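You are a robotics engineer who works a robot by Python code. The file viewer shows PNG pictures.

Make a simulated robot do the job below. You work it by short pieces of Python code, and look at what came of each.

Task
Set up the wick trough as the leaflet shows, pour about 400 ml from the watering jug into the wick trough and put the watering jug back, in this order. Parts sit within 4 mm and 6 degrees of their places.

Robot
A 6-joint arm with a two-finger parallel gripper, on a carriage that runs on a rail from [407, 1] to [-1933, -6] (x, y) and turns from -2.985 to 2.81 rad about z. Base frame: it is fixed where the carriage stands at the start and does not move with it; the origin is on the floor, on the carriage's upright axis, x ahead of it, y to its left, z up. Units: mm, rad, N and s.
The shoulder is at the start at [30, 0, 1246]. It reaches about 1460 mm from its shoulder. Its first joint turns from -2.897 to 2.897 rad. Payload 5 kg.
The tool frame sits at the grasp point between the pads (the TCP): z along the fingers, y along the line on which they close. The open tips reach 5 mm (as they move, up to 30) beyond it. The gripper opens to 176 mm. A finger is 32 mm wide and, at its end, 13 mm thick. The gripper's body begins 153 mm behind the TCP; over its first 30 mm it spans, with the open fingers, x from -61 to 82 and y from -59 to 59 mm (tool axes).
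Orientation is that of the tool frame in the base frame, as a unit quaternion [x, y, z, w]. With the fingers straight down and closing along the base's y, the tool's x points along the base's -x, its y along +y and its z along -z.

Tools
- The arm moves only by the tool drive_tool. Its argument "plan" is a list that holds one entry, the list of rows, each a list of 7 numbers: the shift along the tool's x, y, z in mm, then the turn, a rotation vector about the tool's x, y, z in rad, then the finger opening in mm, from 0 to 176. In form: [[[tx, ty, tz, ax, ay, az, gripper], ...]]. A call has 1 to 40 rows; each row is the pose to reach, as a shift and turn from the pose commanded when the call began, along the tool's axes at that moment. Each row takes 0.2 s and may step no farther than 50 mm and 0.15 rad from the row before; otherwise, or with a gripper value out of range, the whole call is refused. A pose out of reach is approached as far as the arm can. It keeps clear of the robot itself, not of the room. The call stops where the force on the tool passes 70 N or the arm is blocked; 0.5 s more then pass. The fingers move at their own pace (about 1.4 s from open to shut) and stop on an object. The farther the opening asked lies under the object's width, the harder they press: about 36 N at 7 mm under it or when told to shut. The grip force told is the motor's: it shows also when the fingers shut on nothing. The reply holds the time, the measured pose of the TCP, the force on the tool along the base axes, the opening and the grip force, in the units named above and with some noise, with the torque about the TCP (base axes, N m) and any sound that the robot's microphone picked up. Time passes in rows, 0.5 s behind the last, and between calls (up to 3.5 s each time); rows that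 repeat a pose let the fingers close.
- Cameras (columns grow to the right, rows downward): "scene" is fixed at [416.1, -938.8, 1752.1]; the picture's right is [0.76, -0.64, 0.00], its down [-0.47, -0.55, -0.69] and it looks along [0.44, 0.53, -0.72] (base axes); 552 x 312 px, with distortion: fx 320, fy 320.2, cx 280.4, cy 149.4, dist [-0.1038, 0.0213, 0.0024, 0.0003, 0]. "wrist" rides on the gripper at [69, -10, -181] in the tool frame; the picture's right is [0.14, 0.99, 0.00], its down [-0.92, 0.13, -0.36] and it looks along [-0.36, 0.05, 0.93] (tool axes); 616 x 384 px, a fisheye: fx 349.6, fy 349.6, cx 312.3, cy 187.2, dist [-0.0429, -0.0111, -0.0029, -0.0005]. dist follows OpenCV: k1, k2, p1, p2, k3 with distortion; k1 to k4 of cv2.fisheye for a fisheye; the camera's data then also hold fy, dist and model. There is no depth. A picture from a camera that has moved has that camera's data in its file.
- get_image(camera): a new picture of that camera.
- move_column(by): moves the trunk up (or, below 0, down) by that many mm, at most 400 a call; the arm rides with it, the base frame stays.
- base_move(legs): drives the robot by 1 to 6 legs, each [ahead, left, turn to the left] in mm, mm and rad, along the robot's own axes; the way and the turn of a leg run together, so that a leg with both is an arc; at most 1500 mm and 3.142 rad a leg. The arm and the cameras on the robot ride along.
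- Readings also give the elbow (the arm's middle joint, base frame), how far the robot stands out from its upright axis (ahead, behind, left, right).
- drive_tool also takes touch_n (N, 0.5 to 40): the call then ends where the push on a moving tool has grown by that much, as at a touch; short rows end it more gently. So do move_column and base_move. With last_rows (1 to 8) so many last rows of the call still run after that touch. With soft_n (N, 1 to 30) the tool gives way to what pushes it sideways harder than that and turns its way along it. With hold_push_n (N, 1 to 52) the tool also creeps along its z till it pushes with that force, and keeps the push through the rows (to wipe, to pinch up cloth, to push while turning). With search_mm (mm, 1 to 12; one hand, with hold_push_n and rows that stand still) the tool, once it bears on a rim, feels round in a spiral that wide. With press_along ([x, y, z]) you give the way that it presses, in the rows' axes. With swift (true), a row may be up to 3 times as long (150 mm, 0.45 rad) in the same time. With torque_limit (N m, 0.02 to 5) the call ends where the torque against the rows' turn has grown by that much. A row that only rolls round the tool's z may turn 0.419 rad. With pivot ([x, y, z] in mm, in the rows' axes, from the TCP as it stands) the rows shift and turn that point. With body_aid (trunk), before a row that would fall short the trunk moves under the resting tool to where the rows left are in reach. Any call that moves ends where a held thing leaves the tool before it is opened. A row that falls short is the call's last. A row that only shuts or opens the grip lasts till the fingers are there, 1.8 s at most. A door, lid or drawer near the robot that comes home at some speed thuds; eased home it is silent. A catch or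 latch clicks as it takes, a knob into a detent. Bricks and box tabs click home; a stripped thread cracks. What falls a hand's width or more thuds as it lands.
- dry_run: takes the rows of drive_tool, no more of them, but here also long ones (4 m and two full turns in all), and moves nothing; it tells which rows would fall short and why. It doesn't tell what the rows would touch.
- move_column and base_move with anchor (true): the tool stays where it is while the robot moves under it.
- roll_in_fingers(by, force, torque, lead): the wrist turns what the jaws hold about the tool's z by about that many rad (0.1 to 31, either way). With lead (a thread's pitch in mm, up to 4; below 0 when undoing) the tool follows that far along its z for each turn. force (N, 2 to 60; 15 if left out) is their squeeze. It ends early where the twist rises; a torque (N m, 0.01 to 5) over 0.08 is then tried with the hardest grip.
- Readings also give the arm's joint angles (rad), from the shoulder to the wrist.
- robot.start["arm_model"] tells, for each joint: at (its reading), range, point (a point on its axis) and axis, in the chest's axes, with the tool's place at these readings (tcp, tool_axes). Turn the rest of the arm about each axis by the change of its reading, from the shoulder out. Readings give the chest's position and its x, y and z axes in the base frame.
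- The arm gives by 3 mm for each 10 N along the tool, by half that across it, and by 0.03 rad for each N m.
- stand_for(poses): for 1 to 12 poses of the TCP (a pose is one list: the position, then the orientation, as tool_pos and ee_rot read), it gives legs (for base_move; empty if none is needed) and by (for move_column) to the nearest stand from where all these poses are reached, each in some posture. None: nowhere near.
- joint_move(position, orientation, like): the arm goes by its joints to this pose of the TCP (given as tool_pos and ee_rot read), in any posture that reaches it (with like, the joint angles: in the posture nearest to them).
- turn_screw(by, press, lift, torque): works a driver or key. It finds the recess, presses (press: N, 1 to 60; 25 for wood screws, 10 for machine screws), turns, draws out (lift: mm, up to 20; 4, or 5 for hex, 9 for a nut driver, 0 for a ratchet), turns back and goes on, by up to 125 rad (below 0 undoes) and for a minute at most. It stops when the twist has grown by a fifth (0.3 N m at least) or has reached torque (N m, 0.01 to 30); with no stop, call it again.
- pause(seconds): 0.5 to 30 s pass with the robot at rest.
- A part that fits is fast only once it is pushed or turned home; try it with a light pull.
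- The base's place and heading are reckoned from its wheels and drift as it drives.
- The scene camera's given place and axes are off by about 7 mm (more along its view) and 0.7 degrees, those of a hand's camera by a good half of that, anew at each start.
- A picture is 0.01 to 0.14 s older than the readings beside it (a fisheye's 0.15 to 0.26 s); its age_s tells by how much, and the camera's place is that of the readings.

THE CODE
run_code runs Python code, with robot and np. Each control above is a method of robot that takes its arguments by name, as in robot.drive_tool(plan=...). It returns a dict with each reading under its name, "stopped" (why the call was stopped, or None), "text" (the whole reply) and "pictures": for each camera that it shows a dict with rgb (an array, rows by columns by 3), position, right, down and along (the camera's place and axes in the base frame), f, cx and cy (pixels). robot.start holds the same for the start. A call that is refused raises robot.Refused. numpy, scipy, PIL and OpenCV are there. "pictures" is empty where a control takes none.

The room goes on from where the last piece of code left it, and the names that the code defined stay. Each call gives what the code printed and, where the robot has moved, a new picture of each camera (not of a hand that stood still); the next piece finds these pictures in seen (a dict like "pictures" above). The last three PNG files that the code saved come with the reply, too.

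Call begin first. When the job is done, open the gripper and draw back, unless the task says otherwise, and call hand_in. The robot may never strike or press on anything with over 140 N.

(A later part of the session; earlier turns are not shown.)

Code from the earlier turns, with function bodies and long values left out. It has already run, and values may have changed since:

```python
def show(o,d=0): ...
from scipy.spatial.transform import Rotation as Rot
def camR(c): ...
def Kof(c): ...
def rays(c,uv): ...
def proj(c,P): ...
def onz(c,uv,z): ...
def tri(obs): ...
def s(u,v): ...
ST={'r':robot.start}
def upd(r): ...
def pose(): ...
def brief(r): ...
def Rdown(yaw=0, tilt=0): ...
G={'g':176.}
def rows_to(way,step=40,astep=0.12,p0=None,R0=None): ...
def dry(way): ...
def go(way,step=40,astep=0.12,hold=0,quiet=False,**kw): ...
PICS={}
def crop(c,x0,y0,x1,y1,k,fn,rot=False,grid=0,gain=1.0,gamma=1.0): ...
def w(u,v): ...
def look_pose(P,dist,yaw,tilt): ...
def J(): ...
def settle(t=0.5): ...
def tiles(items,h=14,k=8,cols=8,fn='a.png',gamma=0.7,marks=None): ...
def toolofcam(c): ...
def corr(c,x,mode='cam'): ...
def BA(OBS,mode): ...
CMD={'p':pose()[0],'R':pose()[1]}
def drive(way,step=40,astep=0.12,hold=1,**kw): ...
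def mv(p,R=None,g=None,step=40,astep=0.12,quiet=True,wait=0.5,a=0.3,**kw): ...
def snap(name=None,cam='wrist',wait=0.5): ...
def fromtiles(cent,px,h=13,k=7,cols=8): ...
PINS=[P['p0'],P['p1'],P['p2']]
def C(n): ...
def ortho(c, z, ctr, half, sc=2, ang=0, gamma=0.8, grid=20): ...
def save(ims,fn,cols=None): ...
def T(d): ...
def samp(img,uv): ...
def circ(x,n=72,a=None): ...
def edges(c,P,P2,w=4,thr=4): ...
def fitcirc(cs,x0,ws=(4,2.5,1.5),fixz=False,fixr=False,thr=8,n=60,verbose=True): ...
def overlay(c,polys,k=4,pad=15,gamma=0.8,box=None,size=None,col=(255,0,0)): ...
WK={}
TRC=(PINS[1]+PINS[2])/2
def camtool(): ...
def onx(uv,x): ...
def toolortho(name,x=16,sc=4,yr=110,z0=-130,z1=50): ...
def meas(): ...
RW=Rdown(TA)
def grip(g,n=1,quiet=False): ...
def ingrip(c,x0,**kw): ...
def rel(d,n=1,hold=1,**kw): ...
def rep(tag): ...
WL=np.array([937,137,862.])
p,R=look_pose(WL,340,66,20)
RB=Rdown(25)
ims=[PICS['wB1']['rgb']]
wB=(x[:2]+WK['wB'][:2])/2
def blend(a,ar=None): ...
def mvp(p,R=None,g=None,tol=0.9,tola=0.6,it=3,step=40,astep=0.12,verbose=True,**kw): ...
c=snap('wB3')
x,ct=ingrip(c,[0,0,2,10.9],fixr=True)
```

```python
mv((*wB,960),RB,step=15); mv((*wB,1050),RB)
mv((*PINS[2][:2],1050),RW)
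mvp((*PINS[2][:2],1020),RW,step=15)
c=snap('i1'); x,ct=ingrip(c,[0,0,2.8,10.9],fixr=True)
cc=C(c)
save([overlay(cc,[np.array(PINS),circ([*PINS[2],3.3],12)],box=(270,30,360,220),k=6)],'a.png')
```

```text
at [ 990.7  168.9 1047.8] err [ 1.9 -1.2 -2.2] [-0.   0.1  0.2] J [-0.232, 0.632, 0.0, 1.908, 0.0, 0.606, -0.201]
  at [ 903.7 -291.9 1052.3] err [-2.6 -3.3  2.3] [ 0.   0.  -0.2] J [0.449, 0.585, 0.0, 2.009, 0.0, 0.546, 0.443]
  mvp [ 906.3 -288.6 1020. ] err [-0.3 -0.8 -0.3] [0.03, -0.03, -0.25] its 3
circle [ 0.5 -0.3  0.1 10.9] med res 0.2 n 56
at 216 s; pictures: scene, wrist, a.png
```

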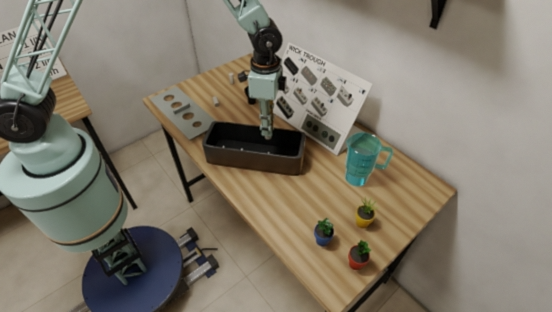

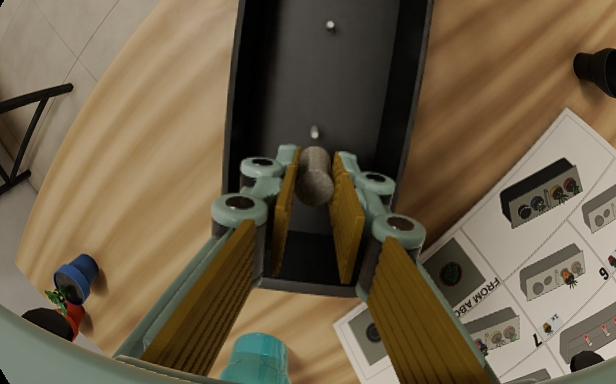

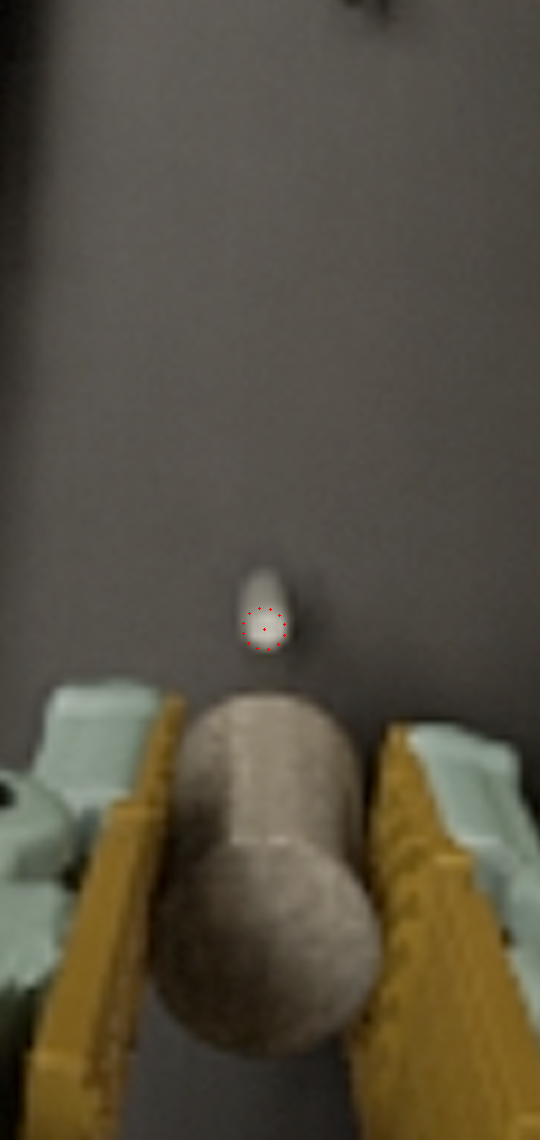

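```python
def lower(xy,zs,R,touch=5,step=2.0,pr=True):
    for z in zs:
        r=drive([((*xy,z),R,G['g'])],step=step,hold=1,touch_n=touch)
        r2=settle(0.6); pm,Rmm,c=meas()
        mf=r2.get('mean force')
        if pr: print('  z',z,'pos',pm,'F',mf,'T',r2['ft_torque'],'stop',r['stopped'])
        if r['stopped']: return r
        if np.linalg.norm(mf)<1.5:
            CMD['p']=CMD['p']+0.6*(pm-CMD['p'])
    return r
mvp((*PINS[2][:2],965),RW,step=12,it=1)
mvp((*PINS[2][:2],945),RW,step=6)
r=lower(PINS[2][:2],[940,935,930,924,918,912,906],RW)
```

```text
mvp [ 906.3 -288.6  965. ] err [-0.7 -1.7  1. ] [0.02, -0.01, -0.23] its 1
  mvp [ 906.3 -288.6  945. ] err [-0.2 -0.5 -0.3] [-0.03, 0.06, 0.29] its 2
  z 940 pos [ 904.9 -289.   939.3] F [-0.02, -0.45, 0.12] T [0.01, -0.04, 0.0] stop None
  z 935 pos [ 907.3 -287.4  934.4] F [0.04, 0.21, 0.25] T [0.01, 0.02, 0.02] stop None
  z 930 pos [ 906.5 -289.1  929.9] F [1.69, 2.74, 0.99] T [0.15, -0.07, 0.0] stop None
  z 924 pos [ 905.9 -288.8  923.8] F [0.22, 0.23, -0.14] T [-0.04, -0.01, -0.04] stop None
  z 918 pos [ 905.9 -288.5  918. ] F [0.23, 0.4, -0.15] T [-0.02, -0.02, 0.03] stop None
  z 912 pos [ 906.9 -288.9  911.6] F [-0.14, 0.12, -0.06] T [0.03, 0.02, 0.0] stop None
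t 232.2 pos [907.1, -289.0, 911.6] q [0.426, 0.905, 0.0, -0.002] F [0.3, -0.1, 0.2] T [0.0, 0.01, 0.03] open 22.1 g 21.0 stop stopped in row 3: the force on the tool changed by as much as was asked; the commanded pose now lies on the row's line, as far along as the tool got
   > joints allow a turn about the tool's z of: [2.443, -3.491]
   > stopped in row 3: the force on the tool changed by as much as was asked; the commanded pose now lies on the row's line, as far along as the tool got
  z 906 pos [ 906.5 -289.2  911.2] F [1.27, 2.83, 0.1] T [0.06, -0.09, 0.02] stop stopped in row 3: the force on the tool changed by as much as was asked; the commanded pose now lies on the row's line, as far along as the tool got
at 233 s; pictures: scene, wrist
```

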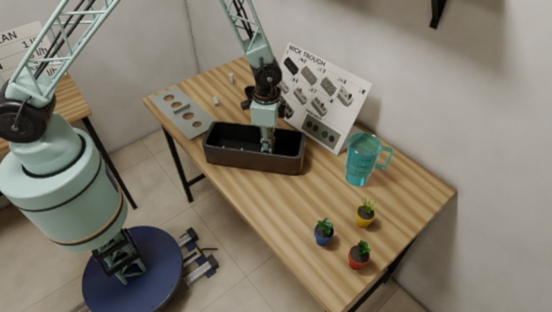

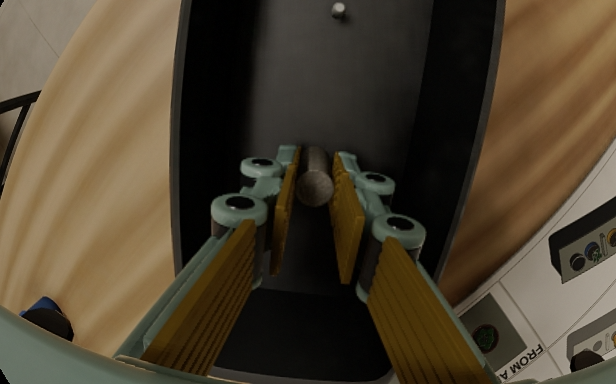

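```python
r=drive([((*CMD['p'][:2],905),RW,16)],step=1,hold=1,touch_n=12); brief(settle(0.6))
c=snap('i2'); x,ct=ingrip(c,[0,0,2.8,10.9],fixr=True)
grip(46)
p=CMD['p'].copy()
mv((*p[:2],945),RW,46,step=8,a=0.6); mv((*p[:2],1030),RW,46,step=25)
c=snap('i3'); cc=C(c); x=fitcirc([cc],[*PINS[2][:2],908,10.9],fixr=True)
save([overlay(cc,[circ([*PINS[2][:2],908,10.9],24),circ([*PINS[2][:2],855,10.9],24)],pad=30,size=600)],'a.png')
```

```text
t 235.0 pos [906.6, -288.8, 911.5] q [0.425, 0.905, 0.001, 0.0] F [0.8, 0.6, 0.4] T [0.03, 0.01, 0.0] open 22.1 g 20.6 stop stopped in row 6: the force on the tool changed by as much as was asked; the commanded pose now lies on the row's line, as far along as the tool got
   > joints allow a turn about the tool's z of: [2.443, -3.491]
   > stopped in row 6: the force on the tool changed by as much as was asked; the commanded pose now lies on the row's line, as far along as the tool got
t 236.1 pos [906.7, -288.8, 911.5] q [0.425, 0.905, 0.0, 0.0] F [0.6, 1.0, 0.1] T [0.03, -0.03, -0.03] open 22.1 g 21.5 stop None
   > mean force: [0.26, 0.27, -0.09]
circle [ 1.  -0.3 -0.9 10.9] med res 0.19 n 58
t 237.9 pos [906.6, -288.8, 911.5] q [0.425, 0.905, 0.0, 0.0] F [-0.5, 0.2, 0.5] T [0.01, -0.01, 0.01] open 46.0 g 0.1 stop None
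   > mean force: [-0.29, -0.21, 0.24]
circle [ 905.6 -286.9  914.6   10.9] med res 0.08 n 62
at 242 s; pictures: scene, wrist, a.png
```

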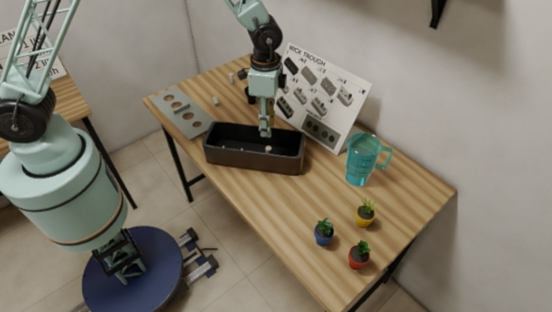

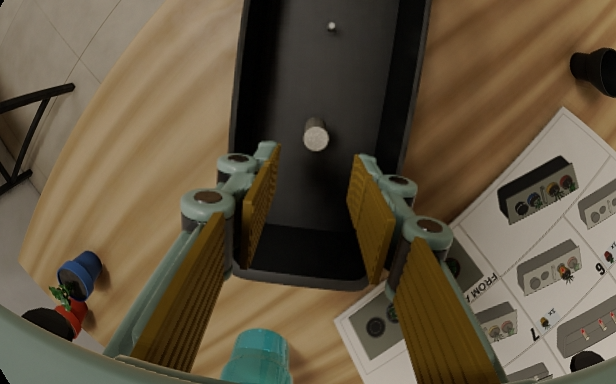

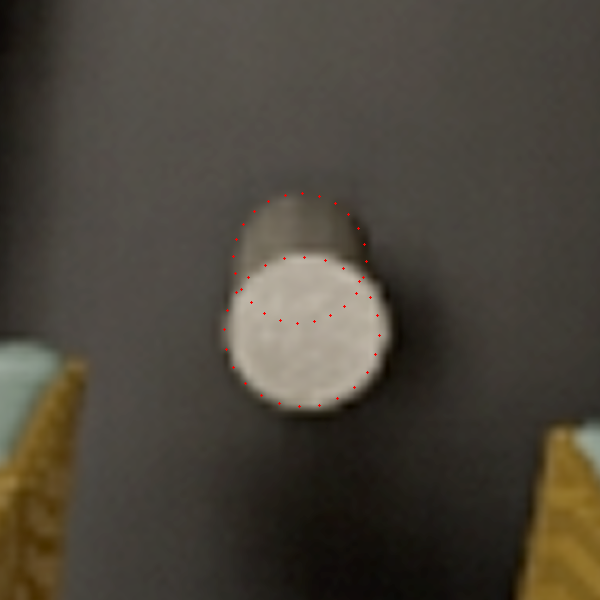

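```python
def pick_wick(w0,R,tag):
    mvp((*w0[:2],985),R,80,it=2)
    c=C(snap(tag+'1')); x=fitcirc([c],[*w0[:2],904,10.9],fixz=True,ws=(5,3,1.5))
    assert abs(x[3]-10.9)<0.6 and np.linalg.norm(x[:2]-w0[:2])<5
    w_=0.7*x[:2]+0.3*np.array(w0[:2])
    for z in (950,925): mv((*w_,z),R,80,step=10,a=0.7)
    mvp((*w_,906),R,80,step=8)
    c=snap(tag+'2'); x,ct=ingrip(c,[0,0,2,10.9],fixr=True)
    assert np.linalg.norm(x[:2])<3 and abs(x[2]-2)<5,x
    grip(32,quiet=True); r=grip(16); assert 20<r['opening']<24
    c=snap(tag+'3'); x,ct=ingrip(c,[0,0,2,10.9],fixr=True)
    return w_,x
mv((950,-100,1090),Rdown(-30),80)
mv((1040,180,1050),Rdown(0),80)
wC,xg=pick_wick(WK['wC'],Rdown(0),'wC')
```

```text
at [ 953.4  -97.4 1089.7] err [ 3.4  2.6 -0.3] [-0.2  0.3  0.1] J [0.148, 0.531, 0.0, 2.004, -0.007, 0.611, 0.38]
  at [1039.9  177.3 1046.1] err [-0.1 -2.7 -3.9] [ 0.   0.1 -0.1] J [-0.225, 0.686, 0.0, 1.785, 0.002, 0.674, 0.229]
  mvp [1083.   223.1  985. ] err [-0.6 -0.3 -0.7] [0.06, 0.15, -0.06] its 2
circle [1082.  223.  904.   11.] med res 0.14 n 62
  mvp [1082.3  223.   906. ] err [ 0.4 -0.4 -0.4] [-0.16, 0.02, 0.14] its 2
circle [ 0.5  0.6  2.  10.9] med res 0.08 n 62
t 260.4 pos [1082.2, 223.1, 905.1] q [-0.001, 1.0, -0.001, 0.0] F [-1.2, 0.1, 0.3] T [-0.02, 0.02, 0.0] open 22.0 g 20.6 stop None
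   > mean force: [-0.14, 0.18, -0.24]
circle [ 1.2 -0.3 -0.1 10.9] med res 0.22 n 58
at 261 s; pictures: scene, wrist
```

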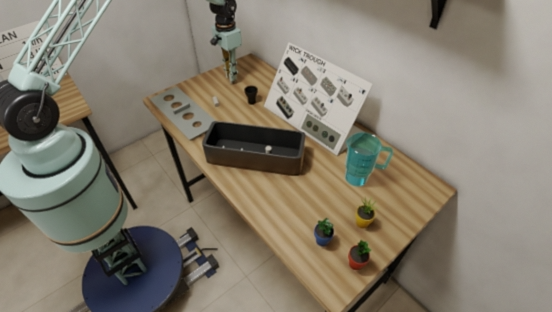

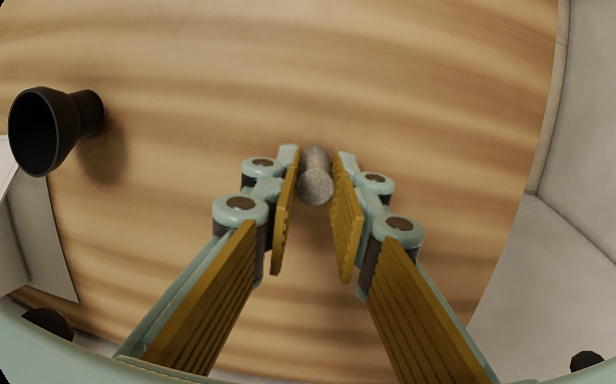

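```python
mv((*wC,960),step=15); mv((1040,190,1050))
mv((*PINS[1][:2],1050),RW)
mvp((*PINS[1][:2],1020),RW,step=15)
c=snap('i4'); x,ct=ingrip(c,[0,0,2.8,10.9],fixr=True)
cc=C(c)
save([overlay(cc,[np.array(PINS),circ([*PINS[1],3.3],12)],box=(270,30,360,220),k=5)],'a.png')
```

```text
at [1038.4  188.  1047.5] err [-1.6 -2.  -2.5] [-0.1 -0.   0.1] J [-0.243, 0.684, 0.0, 1.784, -0.003, 0.674, 0.244]
  mvp [ 840.1 -208.  1020. ] err [ 0.2 -0.5 -0.1] [-0.21, -0.12, 0.14] its 3
circle [ 0.1 -0.1  2.  10.9] med res 0.31 n 53
at 272 s; pictures: scene, wrist, a.png
```

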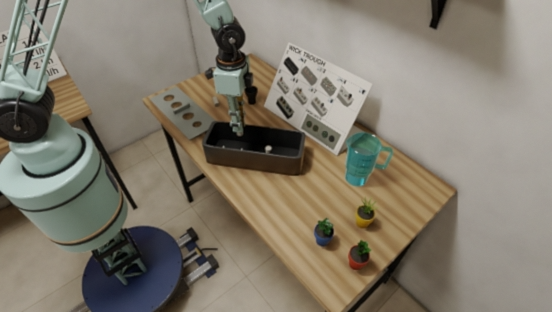

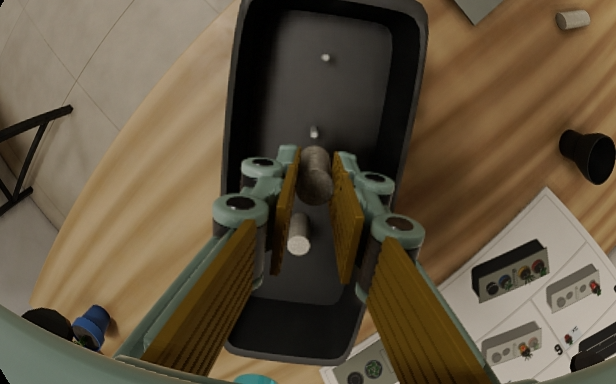

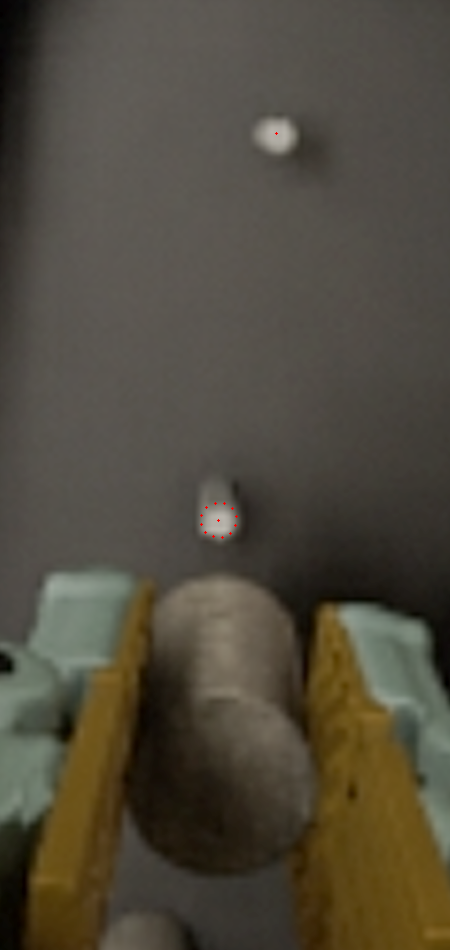

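```python
def put_wick(P,R,tag):
    mvp((*P[:2],965),R,step=12,it=1)
    mvp((*P[:2],945),R,step=6)
    r=lower(P[:2],[940,935,930,924,918,912,906],R)
    if not (r['stopped'] and pose()[0][2]<913.5): print('NOT seated'); return False
    r=drive([((*CMD['p'][:2],905),R,16)],step=1,hold=1,touch_n=10); brief(settle(0.6))
    grip(46)
    p=CMD['p'].copy()
    mv((*p[:2],945),R,46,step=8,a=0.6); mv((*p[:2],1030),R,46,step=25)
    c=snap(tag); cc=C(c); x=fitcirc([cc],[*P[:2],910,11],fixz=True)
    save([overlay(cc,[circ([*P[:2],910,11],24),circ([*P[:2],857,11],24)],pad=30,size=500)],'a.png')
    return True
put_wick(PINS[1],RW,'i5')
```

```text
mvp [ 840.1 -208.   965. ] err [0.4 0.6 0.1] [-0.17, -0.09, 0.2] its 1
  mvp [ 840.1 -208.   945. ] err [-0.1  0.3  0.3] [0.21, 0.21, 0.18] its 2
  z 940 pos [ 839.2 -208.2  938.3] F [-0.13, -0.12, -0.02] T [-0.02, 0.02, 0.01] stop None
  z 935 pos [ 839.7 -207.4  935.7] F [1.73, -0.51, 0.43] T [-0.02, -0.02, 0.0] stop None
  z 930 pos [ 839.9 -208.6  928.8] F [0.09, -0.09, -0.02] T [-0.01, -0.02, -0.01] stop None
  z 924 pos [ 839.2 -207.9  925.9] F [1.77, -1.91, 0.16] T [-0.07, -0.03, 0.0] stop None
  z 918 pos [ 840.5 -208.   920.9] F [0.29, -0.5, -0.53] T [-0.03, -0.01, 0.02] stop None
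  z 912 pos [ 839.9 -209.1  911.2] F [0.45, 0.29, 0.3] T [0.02, 0.04, 0.02] stop None
t 287.9 pos [839.4, -208.1, 911.0] q [0.428, 0.904, 0.0, 0.001] F [0.3, -0.3, -0.3] T [0.0, 0.0, 0.0] open 22.0 g 20.8 stop stopped in row 2: the force on the tool changed by as much as was asked; the commanded pose now lies on the row's line, as far along as the tool got
   > joints allow a turn about the tool's z of: [2.443, -3.491]
   > stopped in row 2: the force on the tool changed by as much as was asked; the commanded pose now lies on the row's line, as far along as the tool got
  z 906 pos [ 839.9 -209.   911.2] F [-0.03, -0.06, 0.14] T [-0.02, 0.02, 0.03] stop stopped in row 2: the force on the tool changed by as much as was asked; the commanded pose now lies on the row's line, as far along as the tool got
t 290.7 pos [839.6, -208.0, 911.1] q [0.428, 0.904, 0.002, 0.003] F [0.9, 1.0, 0.7] T [0.02, 0.09, 0.01] open 22.0 g 20.7 stop stopped in row 6: the force on the tool changed by as much as was asked; the commanded pose now lies on the row's line, as far along as the tool got
   > joints allow a turn about the tool's z of: [2.443, -3.491]
   > stopped in row 6: the force on the tool changed by as much as was asked; the commanded pose now lies on the row's line, as far along as the tool got
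t 291.8 pos [840.1, -209.3, 910.6] q [0.429, 0.903, 0.002, 0.001] F [0.8, 0.9, -0.4] T [0.02, 0.0, -0.01] open 22.0 g 20.0 stop None
   > mean force: [0.77, 0.7, 0.14]
t 292.8 pos [840.1, -209.2, 910.6] q [0.429, 0.903, 0.002, 0.001] F [0.5, -0.3, 0.0] T [-0.02, -0.01, 0.02] open 45.6 g 0.1 stop None
   > mean force: [-0.23, 0.01, 0.01]
  at [ 844.5 -206.5 1029.4] err [ 4.4  2.7 -0.6] [-0.1  0.3 -0.2] J [0.361, 0.541, 0.0, 2.21, -0.003, 0.394, 0.531]
circle [ 840.  -207.4  910.    11. ] med res 0.07 n 62
at 298 s; pictures: scene, wrist, a.png
```

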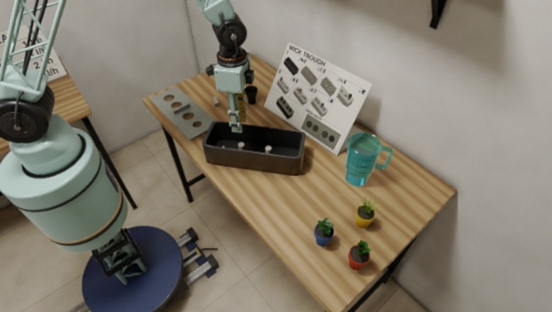

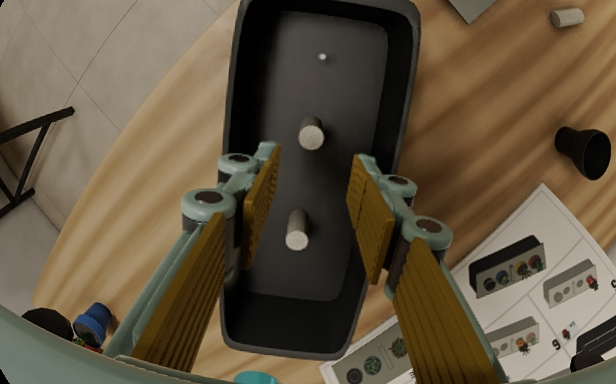

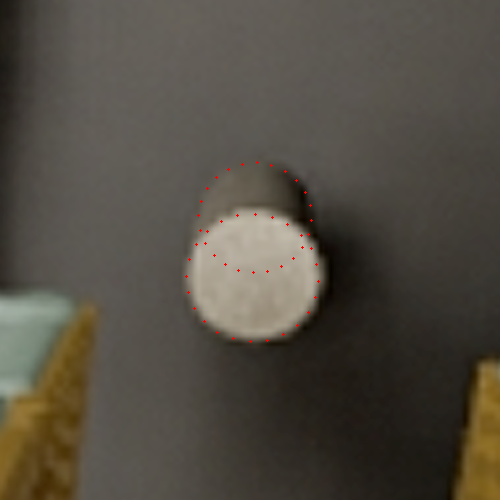

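```python
mv((900,0,1060),Rdown(-90),70)
p,R=look_pose(WL,300,-114,-21); print(p)
mv(p,R,70); J(); c=C(snap('wL3'))
save([ortho(C(n),862,WL,45,7,66,grid=10) for n in ['wL3','wB2']],'a.png')
d66=np.array([np.cos(np.radians(66)),np.sin(np.radians(66)),0])
pg=np.array([*WL[:2],886])-18.5*d66
dry([(pg+[0,0,60],Rdown(-114,-45),70),(pg,Rdown(-114,-45),70),(pg+[0,0,100],Rdown(-114,-45),70),(pg+[0,0,100],Rdown(-80,0),70),(pg+[30,0,100],Rdown(-70,45),70),(pg+[30,0,10],Rdown(-70,45),70)])
```

```text
at [ 901.9    2.4 1061.2] err [1.9 2.4 1.2] [-0.   0.3  0.1] J [0.0, 0.51, 0.0, 2.149, 0.0, 0.487, 1.573]
[932.3 139.4 967.9]
  at [929.9 139.  965.6] err [-2.4 -0.4 -2.3] [-0.1  0.2 -0.2] J [-0.049, 0.675, 0.0, 2.229, 1.374, 0.33, 0.709]
J [-0.049, 0.675, 0.0, 2.229, 1.374, 0.33, 0.709] elbow [728.2, 22.7, 1727.3] chest [257.2, 1.0, 1245.4]
every row is in reach
at 303 s; pictures: scene, wrist, a.png
```

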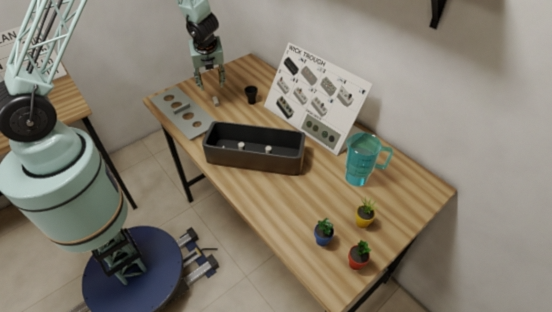

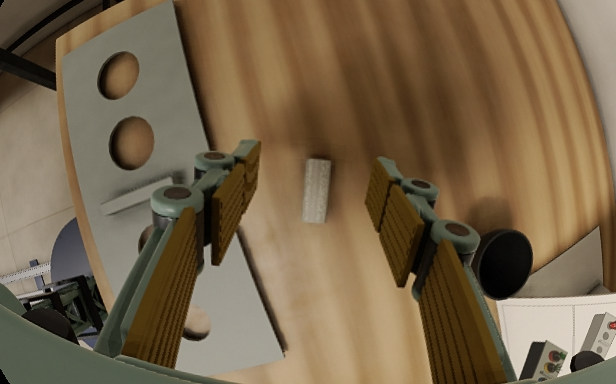

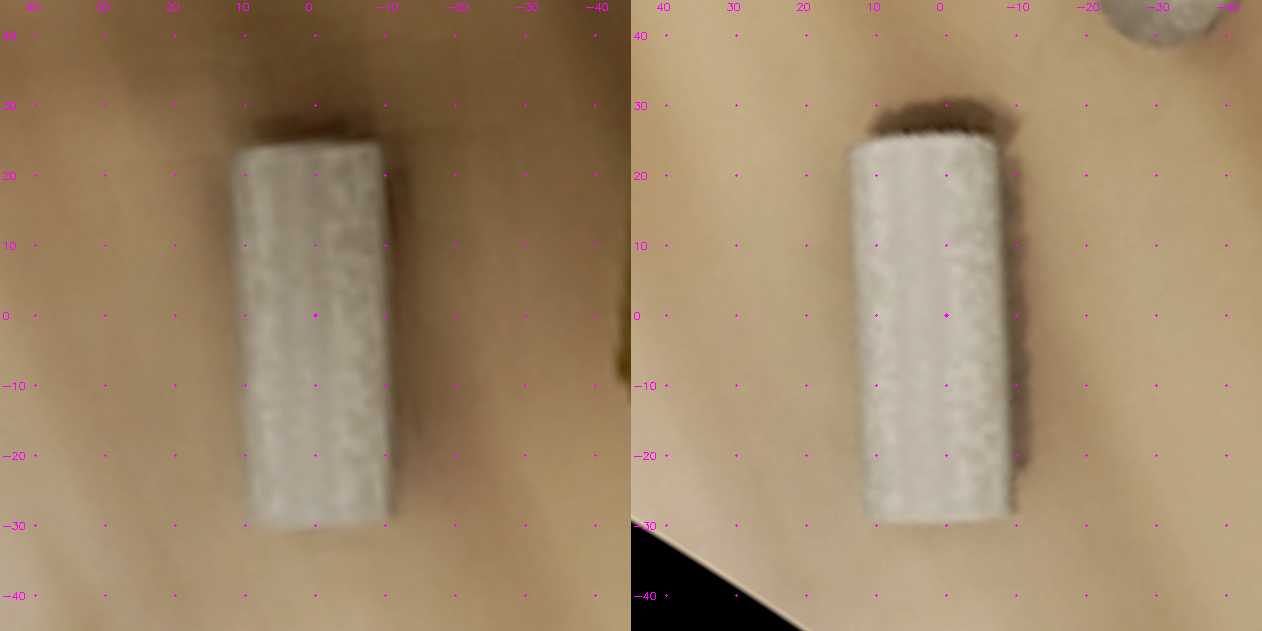

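```python
aw=68.2; dw=np.array([np.cos(np.radians(aw)),np.sin(np.radians(aw)),0])
WLc=WL-2.5*d66
pg=np.array([*WLc[:2],886])-18.5*dw
RL=Rdown(aw-180,-45)
mv(pg+[0,0,80],RL,66,astep=0.08);J()
mvp(pg+[0,0,35],RL,66,step=12,it=2); snap('wL4')
mvp(pg+[0,0,10],RL,66,step=6,it=2)
r=lower(pg[:2],[890,886,883,880],RL,touch=3,step=1)
c=snap('wL5'); s_=snap('sc',cam='scene')
```

```text
J [0.185, 0.794, 0.0, 2.3, 1.724, 0.778, 0.066] elbow [775.7, -90.9, 1667.7] chest [257.2, 1.0, 1245.4]
  mvp [929.1 117.5 921. ] err [-0.4  0.5  0.2] [0.02, 0.04, 0.07] its 2
  mvp [929.1 117.5 896. ] err [ 0.3  0.3 -0.1] [0.08, 0.03, 0.05] its 2
  z 890 pos [930.3 117.5 890.7] F [0.05, -0.2, 0.29] T [0.02, 0.0, 0.01] stop None
  z 886 pos [928.3 117.9 886.3] F [-0.07, -0.25, -0.14] T [-0.01, -0.03, 0.01] stop None
  z 883 pos [928.4 119.1 882.5] F [0.17, 0.05, 0.14] T [0.01, -0.02, -0.03] stop None
t 319.0 pos [930.3, 117.0, 882.1] q [0.765, 0.517, 0.317, -0.215] F [0.2, 0.1, 0.3] T [-0.01, -0.02, 0.0] open 65.4 g 0.1 stop stopped in row 4: the force on the tool changed by as much as was asked; the commanded pose now lies on the row's line, as far along as the tool got
   > joints allow a turn about the tool's z of: [2.967, -2.793]
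   > stopped in row 4: the force on the tool changed by as much as was asked; the commanded pose now lies on the row's line, as far along as the tool got
  z 880 pos [930.4 117.3 881.6] F [-0.24, 0.05, 0.31] T [0.01, -0.04, 0.02] stop stopped in row 4: the force on the tool changed by as much as was asked; the commanded pose now lies on the row's line, as far along as the tool got
at 321 s; pictures: scene, wrist
```

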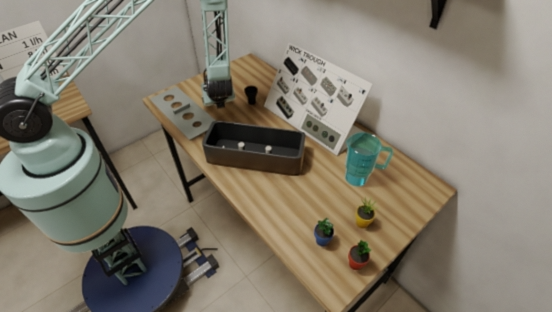

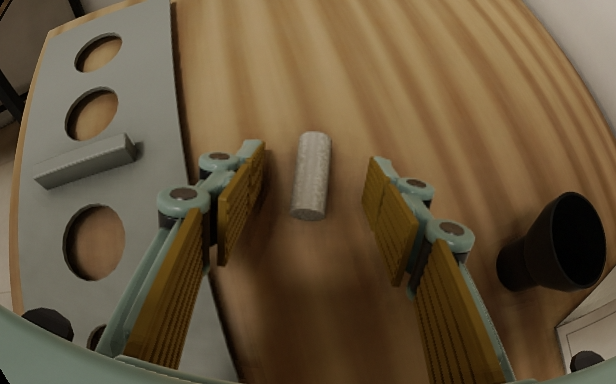

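```python
mvp((*pg[:2],883.8),RL,66,step=2,it=2,tol=1.2)
grip(32,quiet=True); grip(15)
pgr=meas()[0]; print(pgr)
c=snap('wL6')
mv((*pg[:2],915),RL,step=8); mv((*pg[:2],990),RL,step=20)
c=snap('wL7'); brief(ST['r'])
save([PICS[n]['rgb'][100:260,240:390].repeat(4,0).repeat(4,1) for n in ['wL6','wL7']],'a.png')
```

```text
mvp [929.1 117.5 883.8] err [ 0.5  0.3 -0.7] [0.07, 0.02, 0.01] its 1
t 325.0 pos [929.7, 118.5, 883.1] q [0.765, 0.518, 0.317, -0.215] F [0.5, -0.2, 0.1] T [0.0, -0.03, 0.01] open 21.9 g 27.7 stop None
   > mean force: [-0.33, -0.42, 0.3]
[929.3 118.1 883. ]
t 329.8 pos [928.5, 119.6, 991.2] q [0.765, 0.518, 0.317, -0.215] F [-0.1, -0.2, -0.4] T [-0.02, -0.02, -0.01] open 21.9 g 28.2 stop None
   > mean force: [-0.33, 0.0, -0.38]
at 330 s; pictures: scene, wrist, a.png
```

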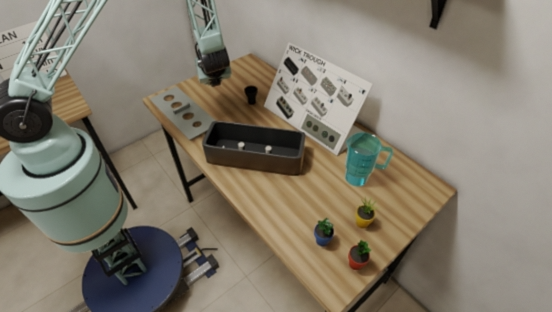

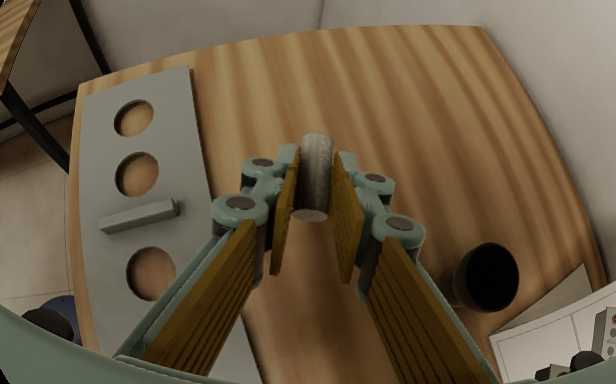

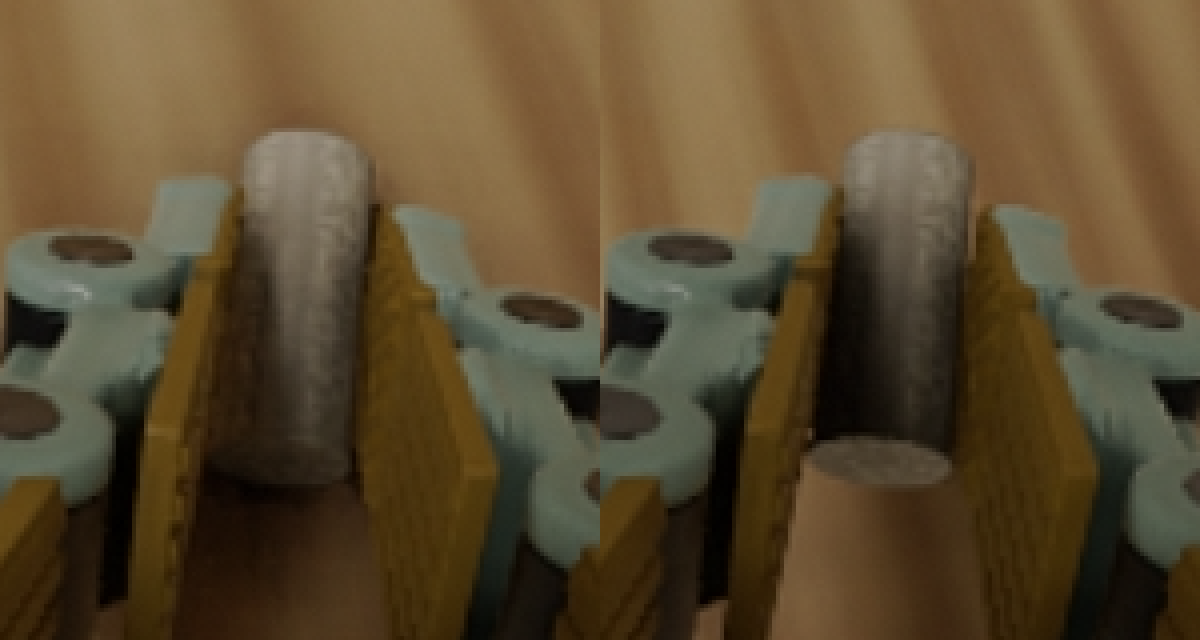

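```python
mv((960,150,1000),Rdown(-90,0),astep=0.1);J()
RS=Rdown(-70,45)
mv((985,180,970),RS,astep=0.1);J()
mvp((985,180,915),RS,step=12,it=2)
r=lower((985,180),[905,900,896,892,888],RS,touch=2.5,step=1)
c=snap('wL8')
```

```text
J [-0.216, 0.661, 0.0, 2.005, 0.002, 0.476, 1.792] elbow [711.8, 94.6, 1731.9] chest [257.2, 1.0, 1245.4]
J [-0.571, 0.871, 0.0, 1.908, -1.047, 0.916, 2.698] elbow [727.4, 285.3, 1628.7] chest [257.2, 1.0, 1245.4]
  mvp [985. 180. 915.] err [ 0.7 -0.2  0.4] [0.21, -0.08, 0.24] its 2
  z 905 pos [984.2 180.  902.3] F [-0.1, 0.06, -0.03] T [-0.04, -0.01, 0.0] stop None
  z 900 pos [984.6 180.4 899.5] F [-0.19, 0.01, 0.13] T [0.03, 0.01, 0.03] stop None
  z 896 pos [985.  180.5 895.8] F [0.27, -0.34, -0.24] T [0.02, -0.01, 0.01] stop None
t 346.9 pos [984.6, 180.2, 895.6] q [0.53, 0.756, -0.223, 0.313] F [0.2, 0.0, 0.4] T [0.04, -0.03, -0.02] open 21.9 g 28.4 stop stopped in row 4: the force on the tool changed by as much as was asked; the commanded pose now lies on the row's line, as far along as the tool got
   > joints allow a turn about the tool's z of: [0.175, -5.76]
   > stopped in row 4: the force on the tool changed by as much as was asked; the commanded pose now lies on the row's line, as far along as the tool got
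  z 892 pos [984.6 180.  895.4] F [-0.16, -0.29, 0.26] T [-0.05, -0.01, 0.01] stop stopped in row 4: the force on the tool changed by as much as was asked; the commanded pose now lies on the row's line, as far along as the tool got
at 348 s; pictures: scene, wrist
```

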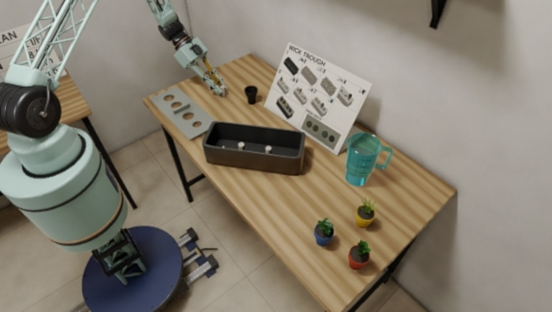

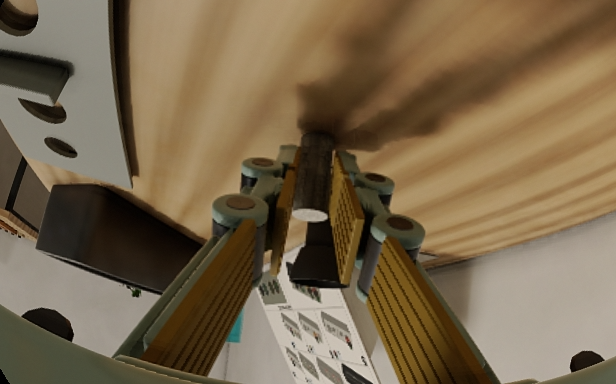

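```python
grip(30,quiet=True); grip(80)
p=CMD['p'].copy(); zt=RS.apply([0,0,1])
mv(p-50*zt+[0,0,15],RS,80,step=12)
c=snap('wL9')
w0=np.array([985,180,0])+22*np.array([np.cos(np.radians(-70)),np.sin(np.radians(-70)),0])
mv((*w0[:2],1010),Rdown(-30),80,astep=0.1)
c=C(snap('wL10')); x=fitcirc([c],[*w0[:2],904,10.9],fixz=True,ws=(6,3,1.5)); wA=x
```

```text
t 351.2 pos [984.6, 180.2, 895.6] q [0.53, 0.756, -0.223, 0.313] F [0.1, -0.6, -1.3] T [0.01, 0.0, 0.03] open 80.0 g 0.0 stop None
   > mean force: [0.18, -0.2, 0.24]
circle [992.2 159.8 904.   10.9] med res 0.09 n 61
at 358 s; pictures: scene, wrist
```

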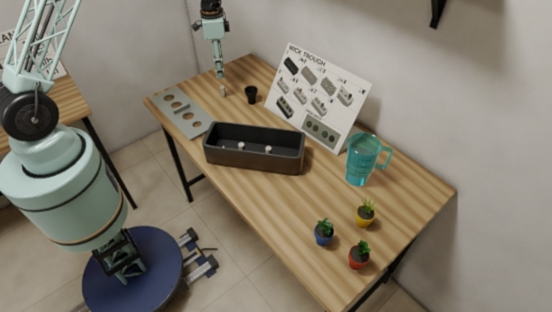

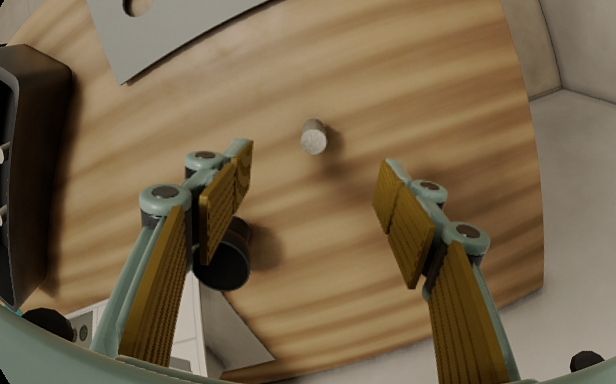

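```python
mv((*wA[:2],1160),Rdown(-30),80)
r=upd(robot.move_column(by=-140)); print(r['text']); settle(1.0); blend(1.0)
wA2,xg=pick_wick(wA,Rdown(-30),'wA_'); J()
```

```text
at [ 989.6  159.1 1158.4] err [-2.6 -0.7 -1.6] [ 0.1 -0.3 -0. ] J [-0.218, 0.506, 0.0, 1.848, 0.002, 0.784, 0.745]
clock: 361.9
tool_pos: [990.0, 158.9, 1019.8]
ee_rot: [0.259, 0.966, 0.001, 0.002]
contact_force: [-0.4, -0.2, -0.9]
ft_torque: [0.01, 0.01, -0.01]
opening: 80.0
grip_force: 0.1
joint angles: [-0.218, 0.506, 0.0, 1.848, 0.002, 0.784, 0.744]
elbow: [634.4, 79.2, 1651.9]
trunk travel left (down, up): [-73.0, 277.0]
robot x, y, heading: [257.8, -1.7, 0.007]
stands out: [797.0, 2420.0, 354.0, 247.0]
chest position: [256.7, 1.9, 1106.2]
chest axes: [[1.0, 0.0037, -0.0001], [-0.0037, 1.0, 0.0], [0.0001, 0.0, 1.0]]
  mvp [992.2 159.8 985. ] err [-0.5 -0.4  0.2] [-0.02, -0.07, -0.04] its 2
circle [991.5 159.6 904.   10.9] med res 0.18 n 62
  at [992.6 160.8 947.9] err [ 0.9  1.1 -2.1] [-0.  -0.1 -0. ] J [-0.218, 0.583, 0.0, 1.89, 0.002, 0.67, 0.744]
  mvp [991.7 159.7 906. ] err [ 0.  -0.5  0.5] [0.04, 0.05, -0.02] its 2
circle [-0.   0.6  2.5 10.9] med res 0.08 n 61
t 374.6 pos [991.3, 160.5, 906.4] q [0.259, 0.966, 0.0, 0.001] F [0.0, 0.7, -1.2] T [0.0, 0.01, 0.04] open 22.1 g 20.7 stop None
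   > mean force: [-0.22, -0.17, 0.07]
circle [-1.1  0.4  2.5 10.9] med res 0.25 n 48
J [-0.218, 0.632, 0.0, 1.915, 0.002, 0.595, 0.744] elbow [698.5, 92.7, 1602.3] chest [256.7, 1.9, 1106.1]
at 375 s; pictures: scene, wrist
```

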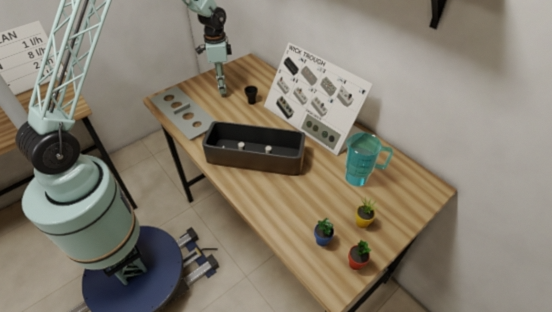

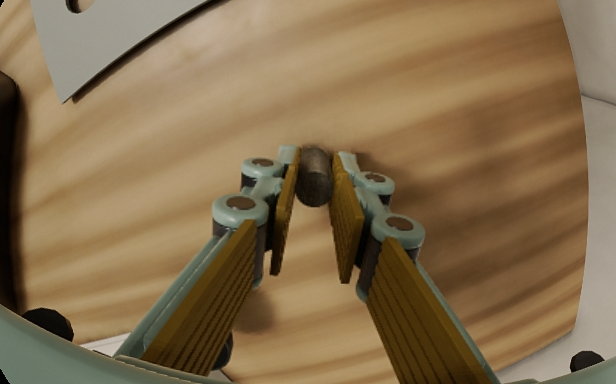

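```python
mv((*wA2,960),step=15); mv((970,130,1050))
mv((*PINS[0][:2],1050),RW)
mvp((*PINS[0][:2],1020),RW,step=15);J()
c=snap('i6'); x,ct=ingrip(c,[0,0,2.8,10.9],fixr=True)
cc=C(c)
save([overlay(cc,[np.array(PINS),circ([*PINS[0],3.3],12)],box=(270,90,360,220),k=6),overlay(ct,[circ([0,0,2.5,10.9],24),circ([0,0,55.5,10.9],24)],box=(270,90,360,220),k=6)],'a.png')
```

```text
at [ 794.6 -152.4 1054.2] err [ 0.8 -0.8  4.2] [0.  0.1 0. ] J [0.295, 0.244, 0.0, 2.224, -0.002, 0.677, 0.595]
  mvp [ 793.8 -151.6 1020. ] err [ 0.3 -0.2  0.3] [-0.01, 0.15, -0.03] its 3
J [0.295, 0.288, 0.0, 2.255, -0.002, 0.6, 0.593] elbow [503.7, -65.4, 1714.8] chest [256.7, 1.9, 1106.1]
circle [-0.8  0.1  1.3 10.9] med res 0.38 n 47
at 386 s; pictures: scene, wrist, a.png
```

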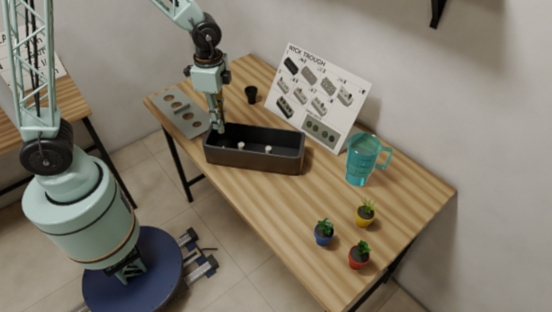

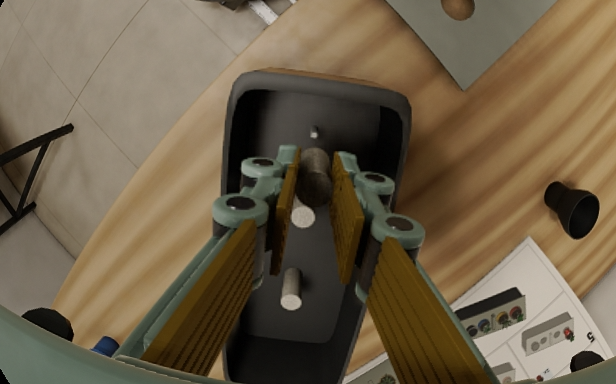

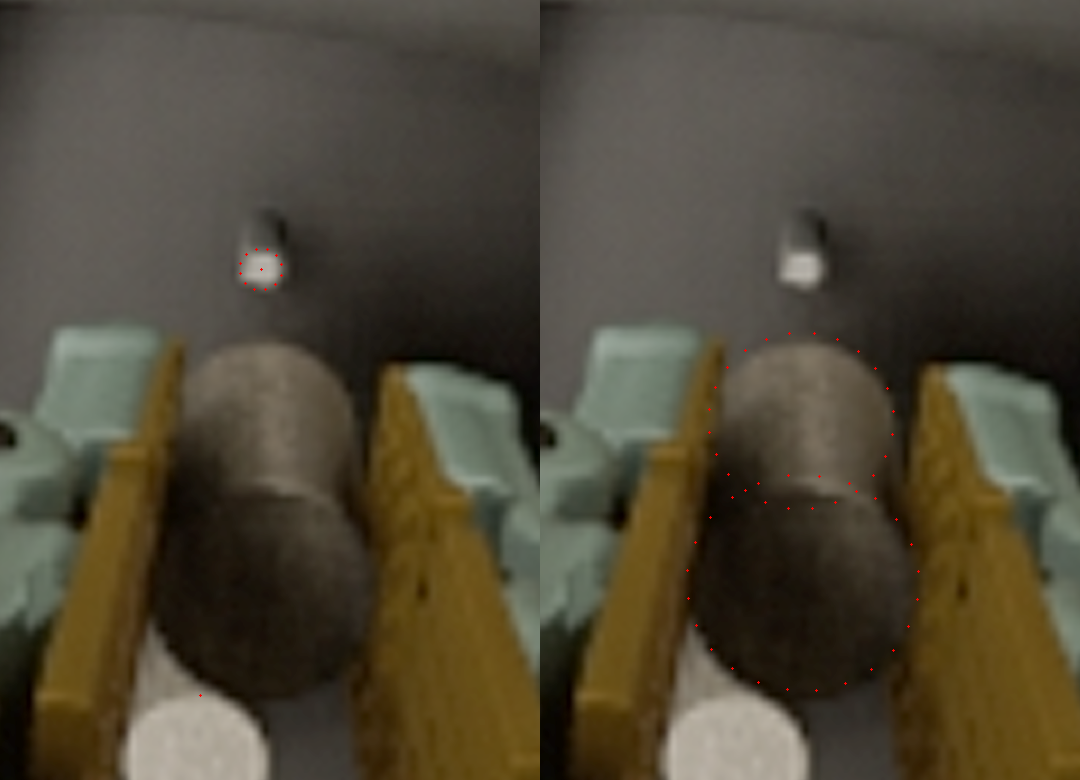

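```python
put_wick(PINS[0]-RW.apply([-0.9,0,0]),RW,'i7')
```

```text
mvp [ 793.2 -150.9  965. ] err [-0.8  0.7 -1.7] [-0.03, 0.14, -0.06] its 1
  mvp [ 793.2 -150.9  945. ] err [0.7 0.5 1.4] [-0.03, 0.15, -0.11] its 3
  z 940 pos [ 793.7 -151.4  939.4] F [-0.16, 0.26, -0.08] T [0.0, 0.0, 0.03] stop None
  z 935 pos [ 792.3 -150.1  934.4] F [0.56, -0.36, -0.08] T [-0.02, -0.04, 0.03] stop None
  z 930 pos [ 793.4 -151.6  930. ] F [0.1, 0.28, 0.42] T [0.05, -0.02, 0.04] stop None
  z 924 pos [ 792.3 -151.3  923.2] F [0.05, 0.26, -0.39] T [-0.04, 0.0, -0.01] stop None
  z 918 pos [ 793.1 -150.   918.3] F [-0.04, -0.44, 0.01] T [0.01, -0.02, -0.01] stop None
  z 912 pos [ 792.9 -151.2  912.3] F [-0.14, 0.66, -0.17] T [0.06, -0.04, -0.02] stop None
t 402.5 pos [793.2, -150.2, 912.1] q [0.424, 0.906, 0.001, 0.0] F [0.1, 0.0, 0.3] T [0.01, 0.0, -0.01] open 22.1 g 20.5 stop stopped in row 2: the force on the tool changed by as much as was asked; the commanded pose now lies on the row's line, as far along as the tool got
   > joints allow a turn about the tool's z of: [2.443, -3.491]
   > stopped in row 2: the force on the tool changed by as much as was asked; the commanded pose now lies on the row's line, as far along as the tool got
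  z 906 pos [ 793.2 -150.   911.9] F [-0.07, 0.06, -0.01] T [-0.01, 0.03, 0.0] stop stopped in row 2: the force on the tool changed by as much as was asked; the commanded pose now lies on the row's line, as far along as the tool got
t 405.1 pos [793.3, -149.8, 912.1] q [0.424, 0.906, 0.001, 0.0] F [-0.3, 0.5, 1.2] T [-0.03, -0.03, 0.0] open 22.1 g 20.6 stop stopped in row 5: the force on the tool changed by as much as was asked; the commanded pose now lies on the row's line, as far along as the tool got
   > joints allow a turn about the tool's z of: [2.443, -3.491]
   > stopped in row 5: the force on the tool changed by as much as was asked; the commanded pose now lies on the row's line, as far along as the tool got
t 406.2 pos [793.4, -149.9, 912.1] q [0.424, 0.906, 0.001, 0.0] F [1.0, 0.0, -0.4] T [0.0, 0.01, 0.0] open 22.1 g 20.5 stop None
   > mean force: [0.25, -0.06, -0.09]
t 407.5 pos [793.4, -149.9, 912.1] q [0.428, 0.904, 0.001, 0.0] F [0.2, -0.1, 0.7] T [0.02, 0.01, -0.02] open 45.6 g 0.0 stop None
   > mean force: [-0.12, 0.34, -0.28]
circle [ 794.7 -150.8  910.    10.9] med res 0.05 n 62
at 412 s; pictures: scene, wrist, a.png
```

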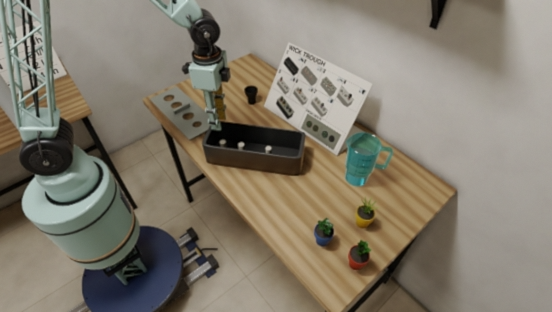

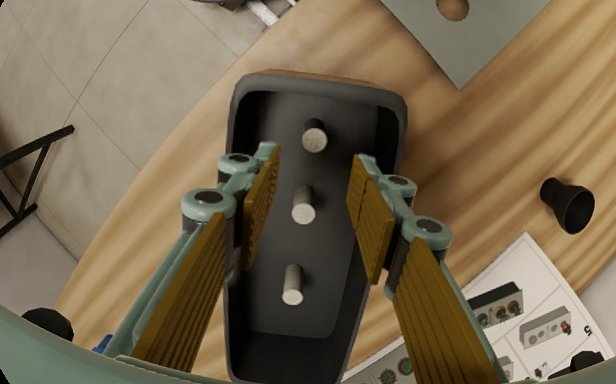

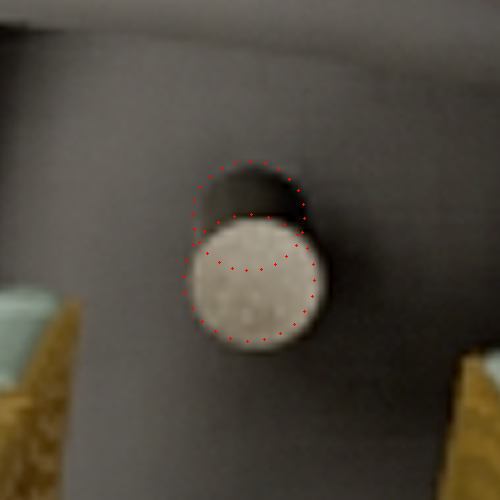

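```python
for i,(y,t) in enumerate([(-50.6,-10),(39.4,-5),(110,-5)]):
    p,R=look_pose([*TRC[:2],910],370,y,t); mv(p,R,150); snap('F%d'%i)
WT=[fitcirc([C('F%d'%i) for i in range(3)],[*P[:2],910,10.9]) for P in PINS]
mv((850,-50,1100),Rdown(40),150)
for i,(y,t,P) in enumerate([(1.6,-21,(784,175,866)),(1.6,10,(784,175,866)),(-60,-10,(784,175,866))]):
    p,R=look_pose(P,360,y,t); print(p); mv(p,R,150); snap('H%d'%i)
HO=[fitcirc([C('H%d'%i) for i in range(3)],[784-0.028*d,175+d,866,r_],ws=(3,2,1.5)) for d,r_ in [(125,25.5),(52,25.5),(-52,25.5),(-125,19.5)]]
save([PICS[n]['rgb'] for n in ['F0','F1','H0','H1']],'a.png',2)
```

```text
at [ 846.7 -224.7 1082. ] err [ 1.7  3.  -0.5] [ 0.2 -0.  -0.4] J [0.433, 0.37, 0.0, 1.944, 0.096, 0.988, 0.401]
circle [ 795.1 -151.8  912.5   11. ] med res 0.5 n 163
circle [ 840.2 -208.1  912.1   11. ] med res 0.5 n 167
circle [ 905.7 -288.3  911.6   11. ] med res 0.4 n 168
[ 784.   166.7 1031.8]
[ 698.6  164.3 1008. ]
t 430.0 pos [704.1, 166.4, 1008.3] q [-0.013, 0.997, 0.002, 0.073] F [0.2, 0.6, 0.0] T [0.02, 0.02, 0.01] open 150.1 g 0.1 stop None
   > out of reach, approached as far as the arm can: row 5 (row 5: the arm would meet the robot's body; short by 5.0 mm and 0.035 rad)
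   > joints allow a turn about the tool's z of: [2.443, -3.491]
  at [ 704.1  166.5 1008.1] err [5.5 2.2 0.1] [-0.   1.9 -0.1] J [-0.415, 0.169, 0.0, 2.51, -0.162, 0.335, 0.543]
[ 760.9  198.5 1028.7]
circle [780.  300.  863.8  25.6] med res 0.19 n 138
circle [782.1 226.8 864.2  25.7] med res 0.09 n 182
circle [785.5 122.7 863.9  25.8] med res 0.22 n 182
circle [787.6  49.4 863.7  19.8] med res 0.17 n 162
at 435 s; pictures: scene, wrist, a.png
```

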